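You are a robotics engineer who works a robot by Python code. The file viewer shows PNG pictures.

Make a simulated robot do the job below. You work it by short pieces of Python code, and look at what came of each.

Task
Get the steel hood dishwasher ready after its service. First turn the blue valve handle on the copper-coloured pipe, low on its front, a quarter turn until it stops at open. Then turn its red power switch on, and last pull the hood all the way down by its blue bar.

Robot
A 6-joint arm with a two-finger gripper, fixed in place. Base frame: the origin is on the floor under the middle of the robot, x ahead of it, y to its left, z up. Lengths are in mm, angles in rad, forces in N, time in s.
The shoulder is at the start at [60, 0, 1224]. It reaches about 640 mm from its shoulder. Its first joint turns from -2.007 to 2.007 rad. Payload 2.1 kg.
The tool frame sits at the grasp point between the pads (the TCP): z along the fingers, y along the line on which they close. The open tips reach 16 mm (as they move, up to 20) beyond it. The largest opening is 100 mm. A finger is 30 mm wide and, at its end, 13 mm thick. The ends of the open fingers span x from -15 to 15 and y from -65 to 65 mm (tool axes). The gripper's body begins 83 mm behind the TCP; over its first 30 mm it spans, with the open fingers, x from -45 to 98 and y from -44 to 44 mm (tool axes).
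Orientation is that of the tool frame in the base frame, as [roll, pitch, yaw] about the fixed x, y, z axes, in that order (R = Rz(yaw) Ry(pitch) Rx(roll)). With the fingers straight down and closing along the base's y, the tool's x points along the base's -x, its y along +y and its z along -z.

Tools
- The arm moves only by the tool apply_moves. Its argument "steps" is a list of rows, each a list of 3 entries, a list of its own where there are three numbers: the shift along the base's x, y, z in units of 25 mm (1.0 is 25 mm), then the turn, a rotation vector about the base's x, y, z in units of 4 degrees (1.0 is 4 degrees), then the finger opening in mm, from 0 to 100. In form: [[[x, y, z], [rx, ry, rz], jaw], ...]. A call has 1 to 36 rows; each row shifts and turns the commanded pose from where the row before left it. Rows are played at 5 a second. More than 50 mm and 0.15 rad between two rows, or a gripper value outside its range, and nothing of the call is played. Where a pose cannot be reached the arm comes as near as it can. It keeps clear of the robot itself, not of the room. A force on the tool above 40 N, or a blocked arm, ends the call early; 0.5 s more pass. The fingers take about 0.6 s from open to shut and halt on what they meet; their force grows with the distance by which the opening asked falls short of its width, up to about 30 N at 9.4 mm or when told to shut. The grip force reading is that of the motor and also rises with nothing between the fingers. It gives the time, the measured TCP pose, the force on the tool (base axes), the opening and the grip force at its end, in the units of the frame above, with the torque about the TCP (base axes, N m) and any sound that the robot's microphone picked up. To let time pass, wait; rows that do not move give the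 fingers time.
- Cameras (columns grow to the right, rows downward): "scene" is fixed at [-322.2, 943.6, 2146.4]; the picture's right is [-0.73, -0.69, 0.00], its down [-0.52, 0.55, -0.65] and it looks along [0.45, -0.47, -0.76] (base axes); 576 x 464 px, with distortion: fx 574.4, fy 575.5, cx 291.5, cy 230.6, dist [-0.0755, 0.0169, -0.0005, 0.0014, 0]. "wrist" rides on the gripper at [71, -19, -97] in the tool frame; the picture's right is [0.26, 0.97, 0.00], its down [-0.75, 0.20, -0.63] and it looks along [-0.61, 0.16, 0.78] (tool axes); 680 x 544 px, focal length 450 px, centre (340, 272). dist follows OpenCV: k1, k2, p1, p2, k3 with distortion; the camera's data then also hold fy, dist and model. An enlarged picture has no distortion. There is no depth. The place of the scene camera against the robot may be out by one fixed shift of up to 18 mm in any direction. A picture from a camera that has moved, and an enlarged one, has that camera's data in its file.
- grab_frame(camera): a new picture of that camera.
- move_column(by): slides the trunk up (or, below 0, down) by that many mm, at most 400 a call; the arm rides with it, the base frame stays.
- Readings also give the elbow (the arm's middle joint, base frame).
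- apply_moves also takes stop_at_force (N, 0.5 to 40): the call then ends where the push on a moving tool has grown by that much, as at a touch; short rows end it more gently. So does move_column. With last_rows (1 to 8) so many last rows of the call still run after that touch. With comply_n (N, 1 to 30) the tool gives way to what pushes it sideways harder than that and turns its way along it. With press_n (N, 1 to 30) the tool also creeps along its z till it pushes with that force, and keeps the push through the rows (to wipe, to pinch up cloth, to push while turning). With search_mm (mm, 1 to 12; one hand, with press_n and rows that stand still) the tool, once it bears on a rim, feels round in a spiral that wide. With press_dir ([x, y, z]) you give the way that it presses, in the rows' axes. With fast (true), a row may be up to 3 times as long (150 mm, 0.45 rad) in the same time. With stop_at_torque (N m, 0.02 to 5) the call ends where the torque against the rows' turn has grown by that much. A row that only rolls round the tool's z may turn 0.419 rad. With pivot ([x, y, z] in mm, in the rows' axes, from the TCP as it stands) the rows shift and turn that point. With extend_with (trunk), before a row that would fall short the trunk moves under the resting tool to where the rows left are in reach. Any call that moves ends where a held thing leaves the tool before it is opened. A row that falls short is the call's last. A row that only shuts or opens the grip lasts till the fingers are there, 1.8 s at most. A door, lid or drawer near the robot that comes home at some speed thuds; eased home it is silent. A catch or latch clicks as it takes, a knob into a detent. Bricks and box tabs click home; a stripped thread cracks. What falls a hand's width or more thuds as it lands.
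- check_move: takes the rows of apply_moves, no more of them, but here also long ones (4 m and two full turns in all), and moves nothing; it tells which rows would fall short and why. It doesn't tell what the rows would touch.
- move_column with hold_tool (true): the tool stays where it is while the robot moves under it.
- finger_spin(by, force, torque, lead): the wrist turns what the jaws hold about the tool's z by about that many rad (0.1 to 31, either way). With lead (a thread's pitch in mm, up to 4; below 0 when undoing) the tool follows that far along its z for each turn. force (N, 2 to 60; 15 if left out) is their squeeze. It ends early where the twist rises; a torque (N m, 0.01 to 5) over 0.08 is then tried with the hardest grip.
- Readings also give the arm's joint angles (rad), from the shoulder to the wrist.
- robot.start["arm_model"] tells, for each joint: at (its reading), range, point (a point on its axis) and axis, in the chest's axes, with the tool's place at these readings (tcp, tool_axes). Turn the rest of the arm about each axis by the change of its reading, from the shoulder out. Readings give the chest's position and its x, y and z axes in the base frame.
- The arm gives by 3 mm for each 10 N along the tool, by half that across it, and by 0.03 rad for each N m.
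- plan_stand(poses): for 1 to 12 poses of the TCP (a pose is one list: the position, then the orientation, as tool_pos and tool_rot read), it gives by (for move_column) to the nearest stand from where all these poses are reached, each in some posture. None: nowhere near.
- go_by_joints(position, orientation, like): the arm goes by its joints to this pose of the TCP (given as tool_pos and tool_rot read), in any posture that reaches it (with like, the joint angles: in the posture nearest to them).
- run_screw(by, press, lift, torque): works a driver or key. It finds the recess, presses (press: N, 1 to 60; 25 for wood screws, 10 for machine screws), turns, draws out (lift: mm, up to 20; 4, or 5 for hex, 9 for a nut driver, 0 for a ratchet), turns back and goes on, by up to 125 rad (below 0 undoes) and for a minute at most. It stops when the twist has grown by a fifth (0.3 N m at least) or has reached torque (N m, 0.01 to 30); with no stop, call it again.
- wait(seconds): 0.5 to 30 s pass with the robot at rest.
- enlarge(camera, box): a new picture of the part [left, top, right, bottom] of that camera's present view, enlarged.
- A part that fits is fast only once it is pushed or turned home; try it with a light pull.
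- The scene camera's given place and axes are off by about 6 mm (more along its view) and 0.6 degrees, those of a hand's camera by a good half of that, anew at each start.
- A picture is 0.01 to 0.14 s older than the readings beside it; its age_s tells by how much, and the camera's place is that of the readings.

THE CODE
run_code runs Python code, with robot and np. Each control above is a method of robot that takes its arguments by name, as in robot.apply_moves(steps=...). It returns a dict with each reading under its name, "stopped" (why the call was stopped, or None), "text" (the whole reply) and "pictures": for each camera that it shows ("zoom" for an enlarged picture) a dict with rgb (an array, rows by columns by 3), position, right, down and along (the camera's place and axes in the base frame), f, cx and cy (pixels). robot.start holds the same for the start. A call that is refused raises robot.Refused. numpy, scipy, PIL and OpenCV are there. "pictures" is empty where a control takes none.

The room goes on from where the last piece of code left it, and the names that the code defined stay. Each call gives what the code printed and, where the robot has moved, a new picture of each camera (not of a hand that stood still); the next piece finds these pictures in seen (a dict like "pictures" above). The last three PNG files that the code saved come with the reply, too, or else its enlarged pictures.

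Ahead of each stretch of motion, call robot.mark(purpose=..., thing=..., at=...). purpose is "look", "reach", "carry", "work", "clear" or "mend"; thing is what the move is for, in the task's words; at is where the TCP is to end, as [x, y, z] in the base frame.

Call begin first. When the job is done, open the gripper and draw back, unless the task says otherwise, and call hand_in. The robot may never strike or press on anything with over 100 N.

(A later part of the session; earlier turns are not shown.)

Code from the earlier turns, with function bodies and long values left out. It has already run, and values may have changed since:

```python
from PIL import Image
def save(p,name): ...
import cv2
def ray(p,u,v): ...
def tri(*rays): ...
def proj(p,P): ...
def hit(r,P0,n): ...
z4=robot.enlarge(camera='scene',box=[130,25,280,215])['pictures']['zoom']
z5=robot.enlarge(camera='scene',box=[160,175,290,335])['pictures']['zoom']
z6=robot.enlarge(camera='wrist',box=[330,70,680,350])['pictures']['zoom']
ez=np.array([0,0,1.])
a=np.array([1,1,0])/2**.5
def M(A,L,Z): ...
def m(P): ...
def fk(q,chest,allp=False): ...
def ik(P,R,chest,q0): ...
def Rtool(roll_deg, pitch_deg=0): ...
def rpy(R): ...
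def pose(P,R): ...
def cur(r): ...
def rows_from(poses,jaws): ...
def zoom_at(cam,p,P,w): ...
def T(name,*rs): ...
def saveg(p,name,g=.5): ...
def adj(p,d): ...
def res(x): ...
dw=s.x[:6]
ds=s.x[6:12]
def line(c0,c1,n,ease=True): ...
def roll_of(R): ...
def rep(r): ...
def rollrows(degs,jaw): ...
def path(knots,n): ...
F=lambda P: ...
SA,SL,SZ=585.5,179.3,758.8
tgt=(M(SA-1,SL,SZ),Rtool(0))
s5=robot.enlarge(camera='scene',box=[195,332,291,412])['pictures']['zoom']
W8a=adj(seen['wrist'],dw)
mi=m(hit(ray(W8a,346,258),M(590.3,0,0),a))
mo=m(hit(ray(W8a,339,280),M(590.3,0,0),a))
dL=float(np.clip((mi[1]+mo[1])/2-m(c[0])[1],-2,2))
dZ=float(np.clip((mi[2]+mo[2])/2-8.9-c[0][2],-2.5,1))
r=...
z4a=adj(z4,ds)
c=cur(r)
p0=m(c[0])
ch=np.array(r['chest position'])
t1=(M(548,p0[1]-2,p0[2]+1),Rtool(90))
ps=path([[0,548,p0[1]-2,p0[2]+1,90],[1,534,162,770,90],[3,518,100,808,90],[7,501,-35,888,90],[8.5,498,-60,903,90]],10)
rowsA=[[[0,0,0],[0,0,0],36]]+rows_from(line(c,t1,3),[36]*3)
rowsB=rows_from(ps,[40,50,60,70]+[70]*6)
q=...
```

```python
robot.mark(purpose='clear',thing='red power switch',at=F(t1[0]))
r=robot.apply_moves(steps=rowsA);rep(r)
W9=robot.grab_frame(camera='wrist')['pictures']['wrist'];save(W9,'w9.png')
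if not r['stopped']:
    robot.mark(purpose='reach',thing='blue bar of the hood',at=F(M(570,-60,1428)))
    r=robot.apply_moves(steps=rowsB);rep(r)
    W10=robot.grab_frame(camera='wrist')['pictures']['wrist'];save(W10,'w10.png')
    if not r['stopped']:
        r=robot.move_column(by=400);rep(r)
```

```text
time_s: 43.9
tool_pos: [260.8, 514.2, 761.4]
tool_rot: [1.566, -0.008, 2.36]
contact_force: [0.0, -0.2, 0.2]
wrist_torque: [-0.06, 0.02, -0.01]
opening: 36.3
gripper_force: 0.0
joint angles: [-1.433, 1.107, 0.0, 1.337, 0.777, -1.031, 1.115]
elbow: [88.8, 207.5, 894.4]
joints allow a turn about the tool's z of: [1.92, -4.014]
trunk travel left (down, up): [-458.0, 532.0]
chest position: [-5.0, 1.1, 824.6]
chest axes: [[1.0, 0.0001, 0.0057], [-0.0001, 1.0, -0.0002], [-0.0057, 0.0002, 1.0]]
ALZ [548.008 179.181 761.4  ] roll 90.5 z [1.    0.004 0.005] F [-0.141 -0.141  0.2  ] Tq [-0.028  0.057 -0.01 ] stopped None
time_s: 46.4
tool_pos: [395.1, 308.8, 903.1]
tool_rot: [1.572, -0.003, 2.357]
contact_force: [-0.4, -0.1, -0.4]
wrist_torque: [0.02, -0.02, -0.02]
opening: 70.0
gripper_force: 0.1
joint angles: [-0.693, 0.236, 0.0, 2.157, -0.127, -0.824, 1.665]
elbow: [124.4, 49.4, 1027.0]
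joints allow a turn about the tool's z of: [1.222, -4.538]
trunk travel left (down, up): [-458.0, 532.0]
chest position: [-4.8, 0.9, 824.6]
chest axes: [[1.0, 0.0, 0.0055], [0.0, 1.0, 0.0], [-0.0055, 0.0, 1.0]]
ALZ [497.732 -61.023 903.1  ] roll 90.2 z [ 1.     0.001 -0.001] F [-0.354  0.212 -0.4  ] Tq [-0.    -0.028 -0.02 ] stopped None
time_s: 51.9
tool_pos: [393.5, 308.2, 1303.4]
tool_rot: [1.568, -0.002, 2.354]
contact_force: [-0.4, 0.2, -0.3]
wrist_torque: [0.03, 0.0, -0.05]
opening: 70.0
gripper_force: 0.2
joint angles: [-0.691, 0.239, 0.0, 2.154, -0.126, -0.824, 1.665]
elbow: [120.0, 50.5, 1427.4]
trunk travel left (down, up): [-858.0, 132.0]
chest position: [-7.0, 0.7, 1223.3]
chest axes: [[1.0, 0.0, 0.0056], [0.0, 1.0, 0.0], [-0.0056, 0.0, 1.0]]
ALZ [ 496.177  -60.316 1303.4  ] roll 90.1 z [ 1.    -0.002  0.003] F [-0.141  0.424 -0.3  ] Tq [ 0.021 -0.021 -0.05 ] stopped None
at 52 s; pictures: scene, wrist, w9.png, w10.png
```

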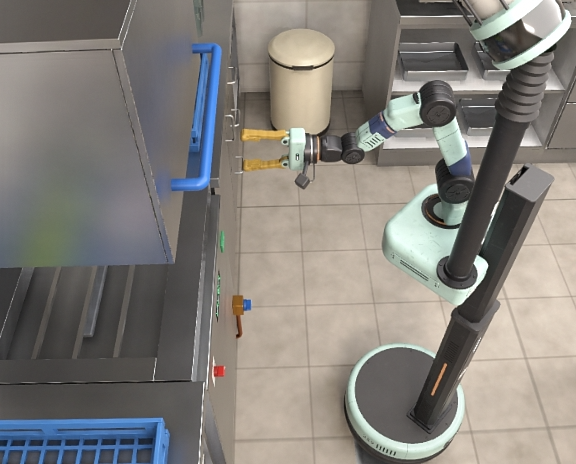

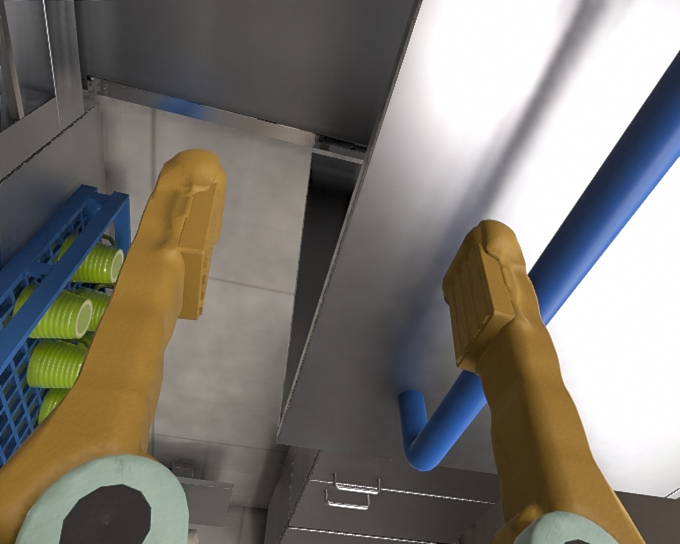

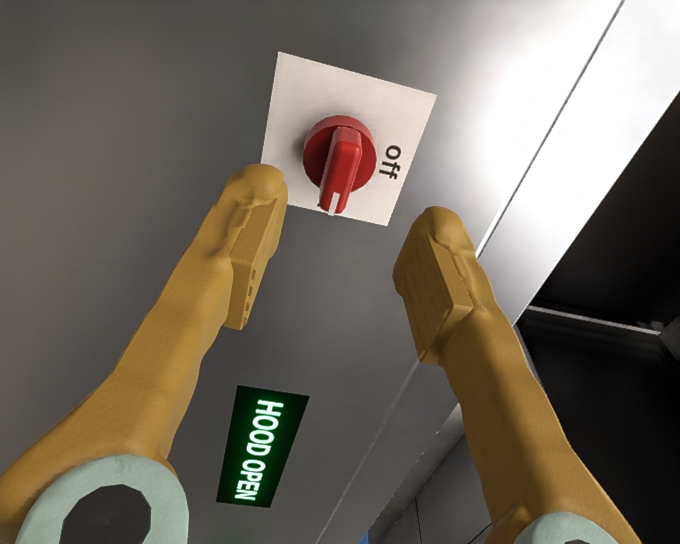

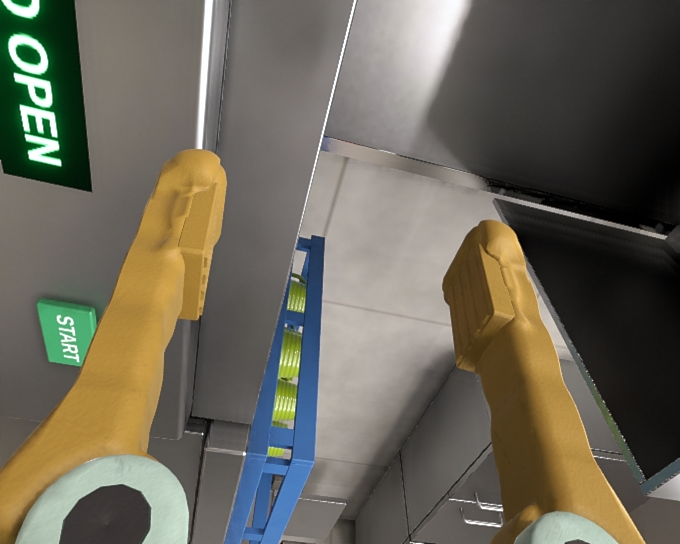

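```python
W11=seen['wrist'];W11a=adj(W11,dw)
def ang2d(p,u,v):
    o,d=ray(p,u,v);return np.array([o@a,o[2]]),np.arctan2(d[2],d@a)
def bar_edges(p,rowsv,urange):
    im=np.asarray(p['rgb']).astype(int);mask=(im[...,2]-im[...,0]>30)&(im[...,2]>1.45*im[...,0]);out=[]
    for v in rowsv:
        us=np.where(mask[v,urange[0]:urange[1]])[0]+urange[0]
        out.append((ang2d(p,us.min(),v+.5)[1],ang2d(p,us.max()+1,v+.5)[1]))
    return np.array(out)
e=bar_edges(W11a,range(170,260,15),(520,680));print(np.degrees(e))
def x2d(*L):
    A=np.zeros((2,2));b=np.zeros(2)
    for o,t in L:
        n=np.array([-np.sin(t),np.cos(t)]);A+=np.outer(n,n);b+=n*(n@o)
    return np.linalg.solve(A,b)
o11=ang2d(W11a,0,0)[0];t11=e.mean()
B=x2d((o11,t11),ang2d(z4a,303,220));print(B,'dia',2*np.linalg.norm(B-o11)*np.sin(abs(np.diff(e.mean(0))[0])/2))
print(x2d((o11,t11),ang2d(z4a,316,75)),x2d((o11,t11),ang2d(z4a,289,365)))
print('hood lower edge',x2d(ang2d(W11a,370,160),ang2d(adj(z5,ds),143,254)))
```

```text
[[37.506 41.727]
 [37.369 41.698]
 [37.225 41.747]
 [37.349 41.718]
 [37.103 41.687]
 [36.747 41.654]]
[ 570.366 1425.051] dia 17.78126083576157
[ 571.445 1425.939] [ 570.157 1424.879]
hood lower edge [ 627.566 1323.888]
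at 52 s; pictures: none, as the robot has not moved
```

```python
robot.mark(purpose='reach',thing='blue bar of the hood',at=F(M(573,-60,1426)))
r=robot.move_column(by=122);rep(r)
```

```text
time_s: 53.9
tool_pos: [394.2, 307.5, 1425.2]
tool_rot: [1.568, -0.002, 2.354]
contact_force: [0.7, -0.8, 0.6]
wrist_torque: [0.0, 0.01, -0.01]
opening: 70.0
gripper_force: 0.1
joint angles: [-0.689, 0.241, 0.0, 2.15, -0.129, -0.822, 1.667]
elbow: [123.7, 51.7, 1549.1]
trunk travel left (down, up): [-980.0, 10.0]
chest position: [-5.4, 1.5, 1346.1]
chest axes: [[1.0, 0.0, 0.0053], [0.0, 1.0, -0.0001], [-0.0053, 0.0001, 1.0]]
ALZ [ 496.177  -61.306 1425.2  ] roll 90.1 z [ 1.    -0.002  0.003] F [-0.071 -1.061  0.6  ] Tq [ 0.007  0.007 -0.01 ] stopped None
at 54 s; pictures: scene, wrist
```

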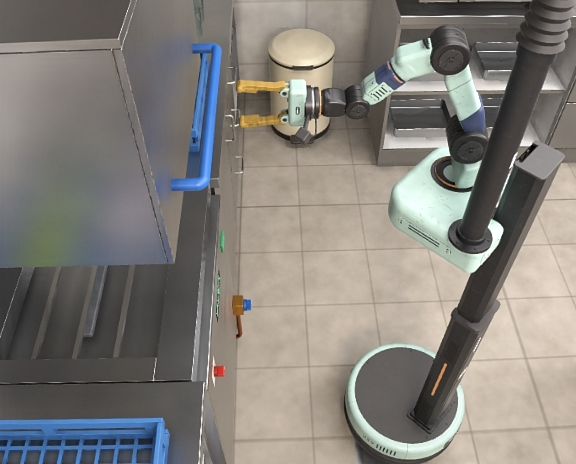

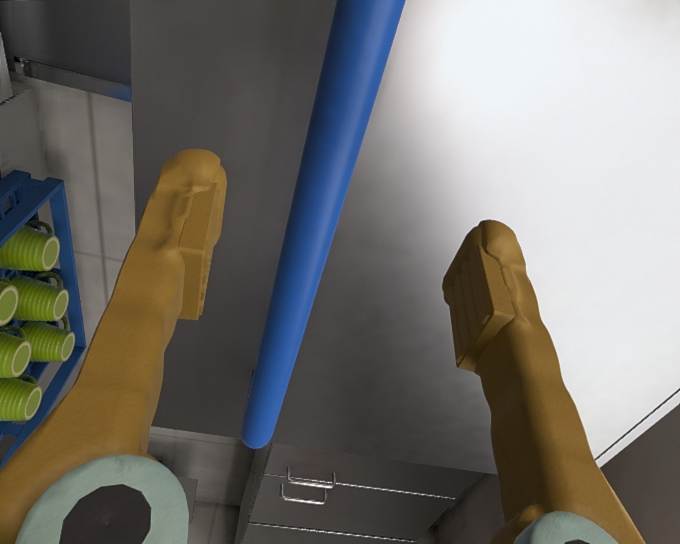

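```python
W12a=adj(seen['wrist'],dw)
e2=bar_edges(W12a,range(40,300,40),(240,450));print(np.degrees(e2))
o12=ang2d(W12a,0,0)[0];B=x2d((o12,e2.mean()),(o11,t11));print(B,x2d((o12,e2.mean()),ang2d(z4a,303,220)),'dia',2*np.linalg.norm(B-o12)*np.sin(abs(np.diff(e2.mean(0))[0])/2))
W10a=adj(W10,dw)
print('rim front top',x2d(ang2d(W10a,204,60),ang2d(adj(z6,dw),370,257)),'inner wall top',x2d(ang2d(W10a,340,70),ang2d(adj(z6,dw),560,285)))
c=cur(r)
print(robot.check_move(steps=rows_from([c]+[(M(574,-60,z),Rtool(90)) for z in (1426,1300,1200,1130,1100,1080,1060)],[70]*7))['text'])
```

```text
[[2.022 8.897]
 [2.012 8.904]
 [2.002 8.911]
 [1.857 8.92 ]
 [1.976 8.929]
 [1.81  8.94 ]
 [1.782 8.953]]
[ 561.726 1417.939] [ 571.518 1418.868] dia 20.26105886851583
rim front top [624.602 834.129] inner wall top [651.778 899.165]
would fall short: row 7 (row 7: the arm would meet the robot's body; short by 12.0 mm and 0.0 rad; the last pose is in reach with the trunk moved by -50.0 mm; with extend_with the robot looks for a place from which the rows are in reach)
at 54 s; pictures: scene, wrist
```

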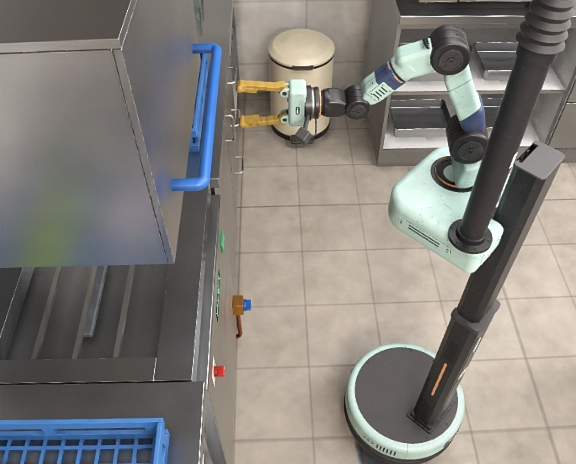

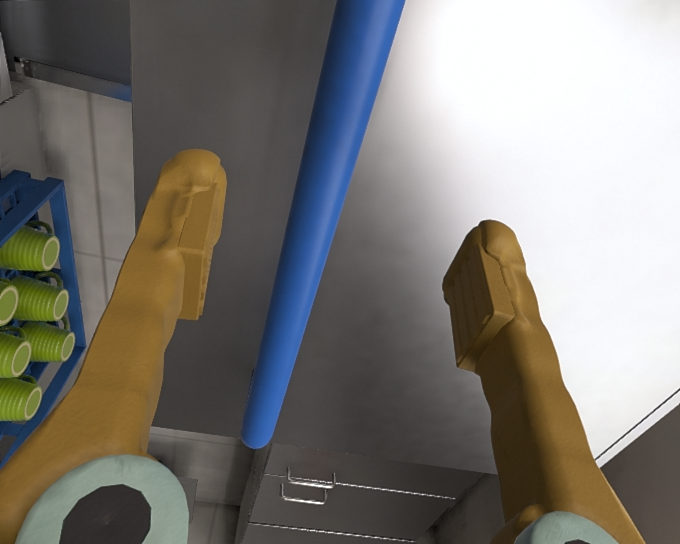

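```python
tgt=(M(572,-61,1418.5),Rtool(90))
robot.mark(purpose='reach',thing='blue bar of the hood',at=F(tgt[0]))
r=robot.apply_moves(steps=rows_from(line(c,tgt,6),[70,66,62,58,54,50])+[[[0,0,0],[0,0,0],0]]);rep(r)
s6=robot.enlarge(camera='scene',box=[165,50,295,154])['pictures']['zoom'];save(s6,'s6.png')
```

```text
time_s: 56.4
tool_pos: [446.4, 362.6, 1419.3]
tool_rot: [1.564, -0.001, 2.353]
contact_force: [2.6, 0.7, 3.7]
wrist_torque: [-0.01, -0.02, -0.13]
opening: 14.2
gripper_force: 30.5
joint angles: [-0.717, 0.543, 0.0, 1.688, -0.105, -0.667, 1.658]
elbow: [164.4, 90.4, 1517.3]
joints allow a turn about the tool's z of: [1.222, -4.538]
trunk travel left (down, up): [-980.0, 10.0]
chest position: [-5.5, 1.4, 1346.1]
chest axes: [[1.0, 0.0, 0.0054], [0.0, 1.0, 0.0001], [-0.0054, -0.0001, 1.0]]
ALZ [ 572.049  -59.256 1419.3  ] roll 90.1 z [ 1.    -0.003  0.007] F [ 2.333 -1.344  3.7  ] Tq [-0.021 -0.007 -0.13 ] stopped None
at 56 s; pictures: scene, wrist, s6.png
```

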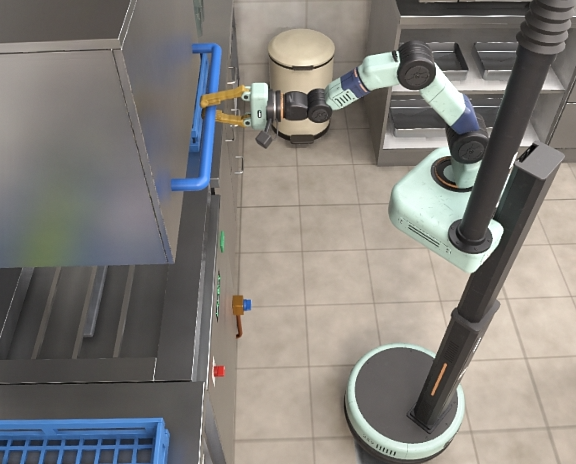

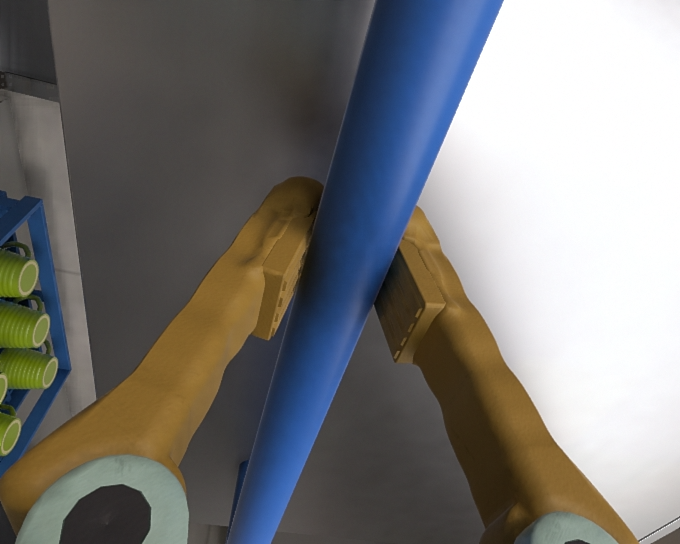

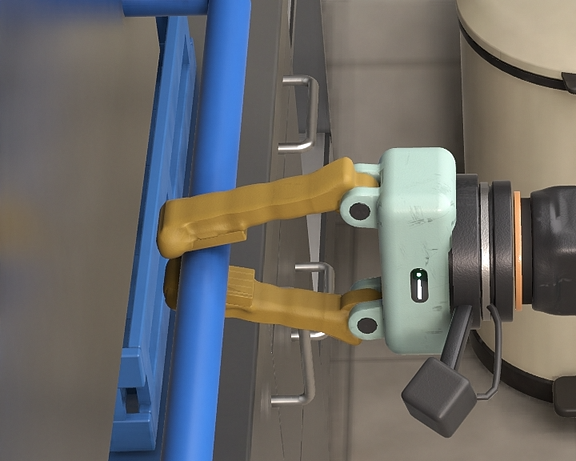

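```python
robot.mark(purpose='work',thing='hood, by its blue bar',at=F(M(572,-60,945)))
dz=[3,6,9,12]+[15]*17+[12,8,5]
r=robot.apply_moves(steps=[[[0,0,-d/25],[0,0,0],0] for d in dz]);rep(r)
```

```text
time_s: 61.7
tool_pos: [446.3, 362.7, 1116.9]
tool_rot: [1.544, 0.0, 2.354]
contact_force: [2.0, 2.3, 13.7]
wrist_torque: [0.25, -0.23, 0.02]
opening: 14.2
gripper_force: 29.3
joint angles: [-0.719, 1.719, 0.0, 1.03, -0.068, -1.197, 1.6]
elbow: [218.7, 136.6, 1281.3]
joints allow a turn about the tool's z of: [1.396, -4.538]
trunk travel left (down, up): [-980.0, 10.0]
chest position: [-9.0, -0.7, 1346.4]
chest axes: [[1.0, 0.0, 0.0068], [0.0, 1.0, 0.001], [-0.0068, -0.001, 1.0]]
ALZ [ 572.049  -59.114 1116.9  ] roll 90.0 z [ 1.    -0.002  0.027] F [ 3.041  0.212 13.7  ] Tq [ 0.014 -0.339  0.02 ] stopped None
at 62 s; pictures: scene, wrist
```

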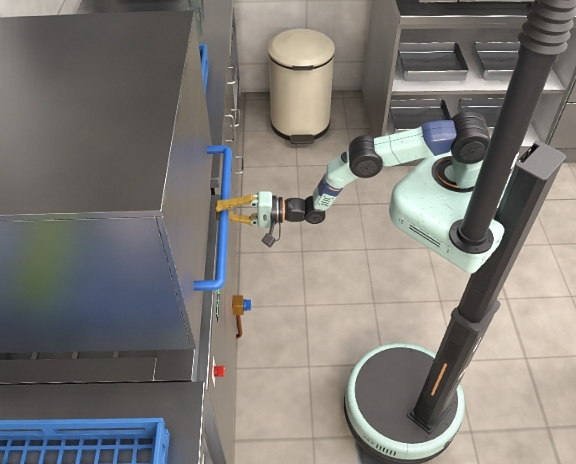

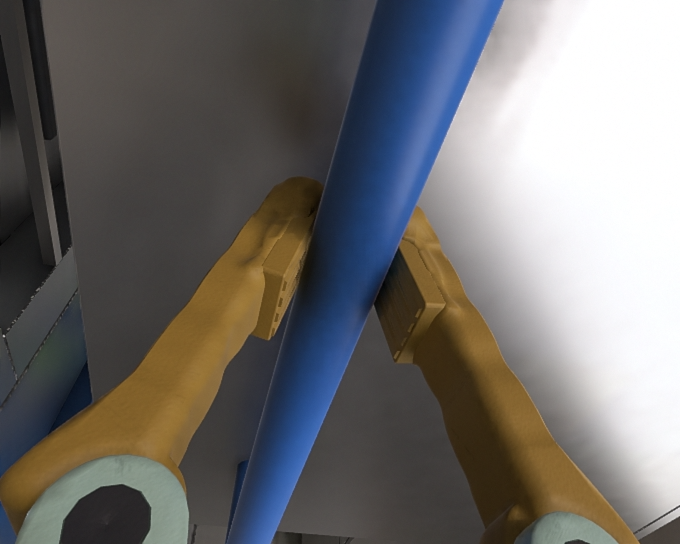

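```python
robot.mark(purpose='work',thing='hood, by its blue bar',at=F(M(572,-60,940)))
r=robot.move_column(by=-205,stop_at_force=13);rep(r)
s7=robot.enlarge(camera='scene',box=[130,320,250,416])['pictures']['zoom'];save(s7,'s7.png')
s8=robot.enlarge(camera='scene',box=[170,255,266,332])['pictures']['zoom'];save(s8,'s8.png')
```

```text
time_s: 69.7
tool_pos: [447.2, 362.6, 999.4]
tool_rot: [1.545, 0.0, 2.354]
contact_force: [-1.4, -1.1, 3.8]
wrist_torque: [0.01, 0.05, 0.04]
opening: 14.2
gripper_force: 30.2
joint angles: [-0.721, 1.696, 0.0, 1.059, -0.068, -1.203, 1.6]
elbow: [219.2, 141.6, 1166.3]
trunk travel left (down, up): [-858.0, 132.0]
chest position: [-8.5, -1.9, 1225.0]
chest axes: [[1.0, -0.0001, 0.0073], [0.0001, 1.0, 0.0016], [-0.0073, -0.0016, 1.0]]
heard: thud
stopped: the force on the tool changed by as much as was asked; the commanded pose is now the measured one
ALZ [572.615 -59.821 999.4  ] roll 90.0 z [ 1.    -0.002  0.026] F [-1.768  0.212  3.8  ] Tq [0.042 0.028 0.04 ] stopped the force on the tool changed by as much as was asked; the commanded pose is now the measured one
at 70 s; pictures: scene, wrist, s7.png, s8.png
```

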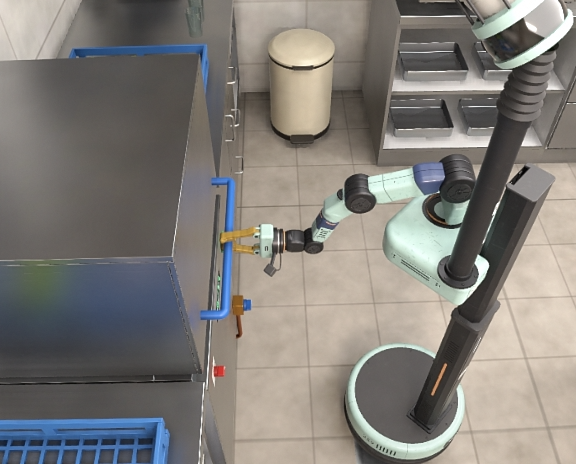

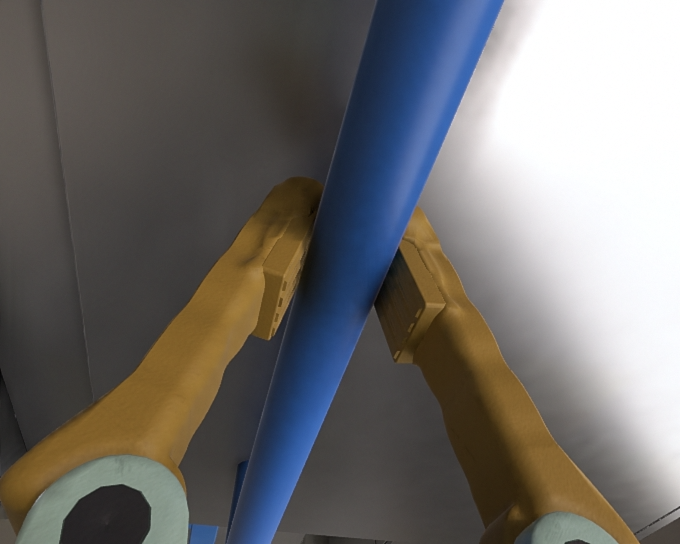

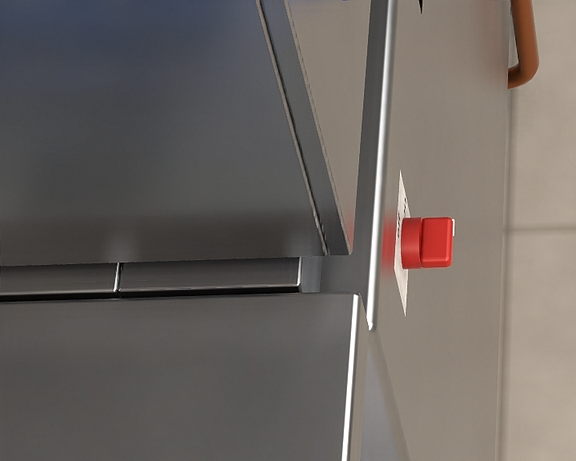

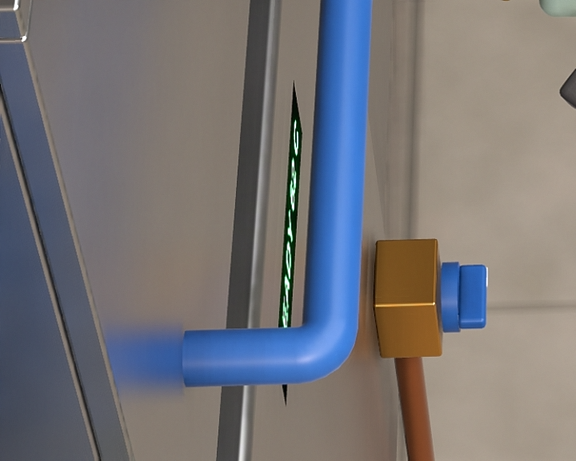

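```python
def display(name):
    d=robot.enlarge(camera='scene',box=[185,265,265,329])['pictures']['zoom']
    # corners of the display taken from the earlier enlarged picture
    src=[]
    for q in [(280,358),(294,80),(302,125),(286,405)]:
        o,dd=ray(s8,*q);src.append(proj(d,o+dd*1500))
    H=cv2.getPerspectiveTransform(np.float32(src),np.float32([[20,20],[660,20],[660,180],[20,180]]))
    Image.fromarray(cv2.warpPerspective(np.asarray(d['rgb']).astype('uint8'),H,(680,200),flags=cv2.INTER_CUBIC)).save(name)
display('disp.png')
print(m(hit(ray(adj(s7,ds),351,254),M(628,0,0),a)))
```

```text
[628.    251.602 886.78 ]
at 70 s; pictures: disp.png
```

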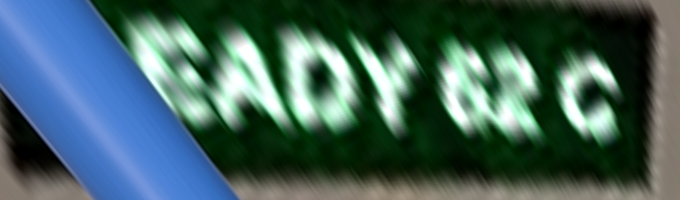

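```python
c=cur(r);p0=m(c[0])
ps=[c]+[(M(p0[0]-da,p0[1],p0[2]+dz_),c[1]) for da,dz_ in [(12,0),(32,0),(54,4),(74,14),(88,26),(94,33)]]
rows=[[[0,0,0],[0,0,0],66]]+rows_from(ps,[66,70,75,80,80,80])
ck=robot.check_move(steps=rows)['text'];print(ck)
if 'every row' in ck:
    robot.mark(purpose='clear',thing='blue bar of the hood',at=F(ps[-1][0]))
    r=robot.apply_moves(steps=rows);rep(r)
    r=robot.wait(seconds=1.5);print(r['text'])
    s9=robot.enlarge(camera='scene',box=[130,320,250,416])['pictures']['zoom'];save(s9,'s9.png')
    s10=robot.enlarge(camera='scene',box=[170,255,266,332])['pictures']['zoom'];save(s10,'s10.png')
    display('disp2.png')
```

```text
every row is in reach
time_s: 72.5
tool_pos: [382.9, 298.0, 1030.4]
tool_rot: [1.548, 0.004, 2.354]
contact_force: [-0.2, -0.3, -0.3]
wrist_torque: [0.0, 0.01, -0.01]
opening: 79.7
gripper_force: 0.1
joint angles: [-0.691, 1.421, 0.0, 1.85, -0.093, -1.717, 1.559]
elbow: [227.7, 142.1, 1227.0]
joints allow a turn about the tool's z of: [1.396, -4.538]
trunk travel left (down, up): [-858.0, 132.0]
chest position: [-7.4, -0.9, 1224.5]
chest axes: [[1.0, 0.0, 0.0055], [0.0, 1.0, -0.0001], [-0.0055, 0.0001, 1.0]]
ALZ [ 481.469  -60.033 1030.4  ] roll 89.8 z [ 1.    -0.002  0.023] F [-0.354 -0.071 -0.3  ] Tq [ 0.007  0.007 -0.01 ] stopped None
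time_s: 74.0
tool_pos: [382.6, 297.7, 1030.8]
tool_rot: [1.545, 0.002, 2.351]
contact_force: [-0.1, -0.6, -0.1]
mean force: [-0.19, 0.14, 0.03]
wrist_torque: [0.0, 0.01, 0.0]
opening: 79.7
gripper_force: 0.1
joint angles: [-0.691, 1.421, 0.0, 1.852, -0.093, -1.721, 1.559]
elbow: [227.7, 142.1, 1227.0]
trunk travel left (down, up): [-858.0, 132.0]
chest position: [-7.5, -1.0, 1224.5]
chest axes: [[1.0, 0.0, 0.0055], [0.0, 1.0, 0.0], [-0.0055, 0.0, 1.0]]
at 74 s; pictures: scene, wrist, s9.png, s10.png, disp2.png
```

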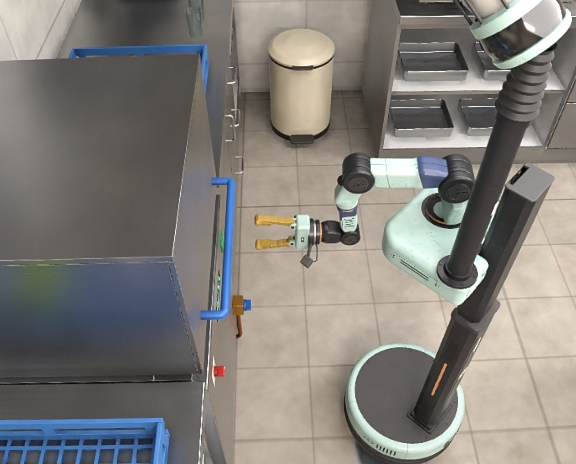

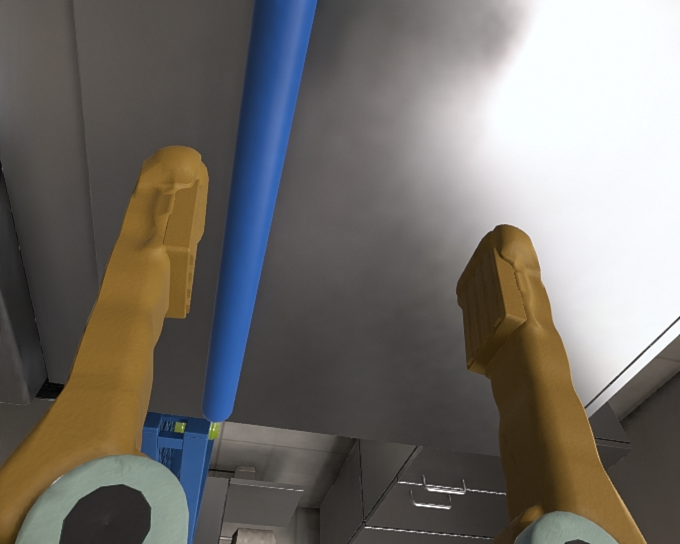

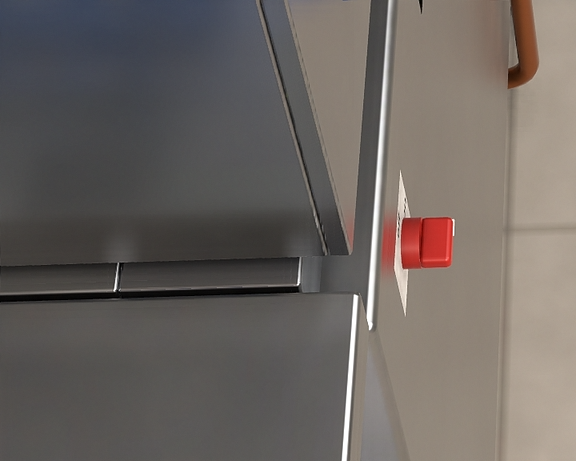

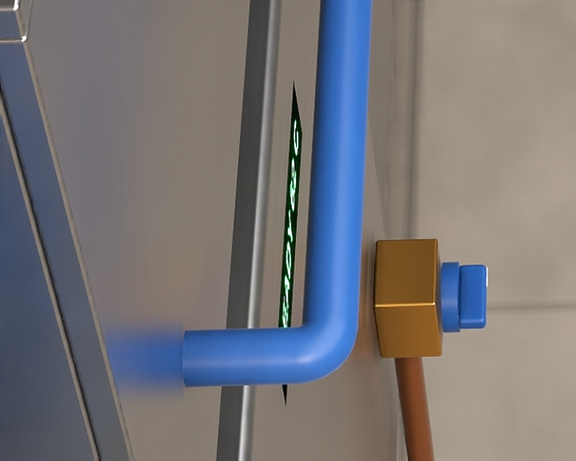

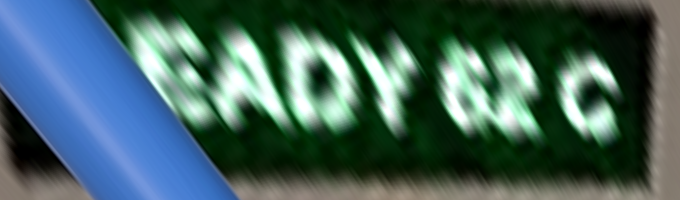

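Request:
hand_in()

```text
Handed in.
```

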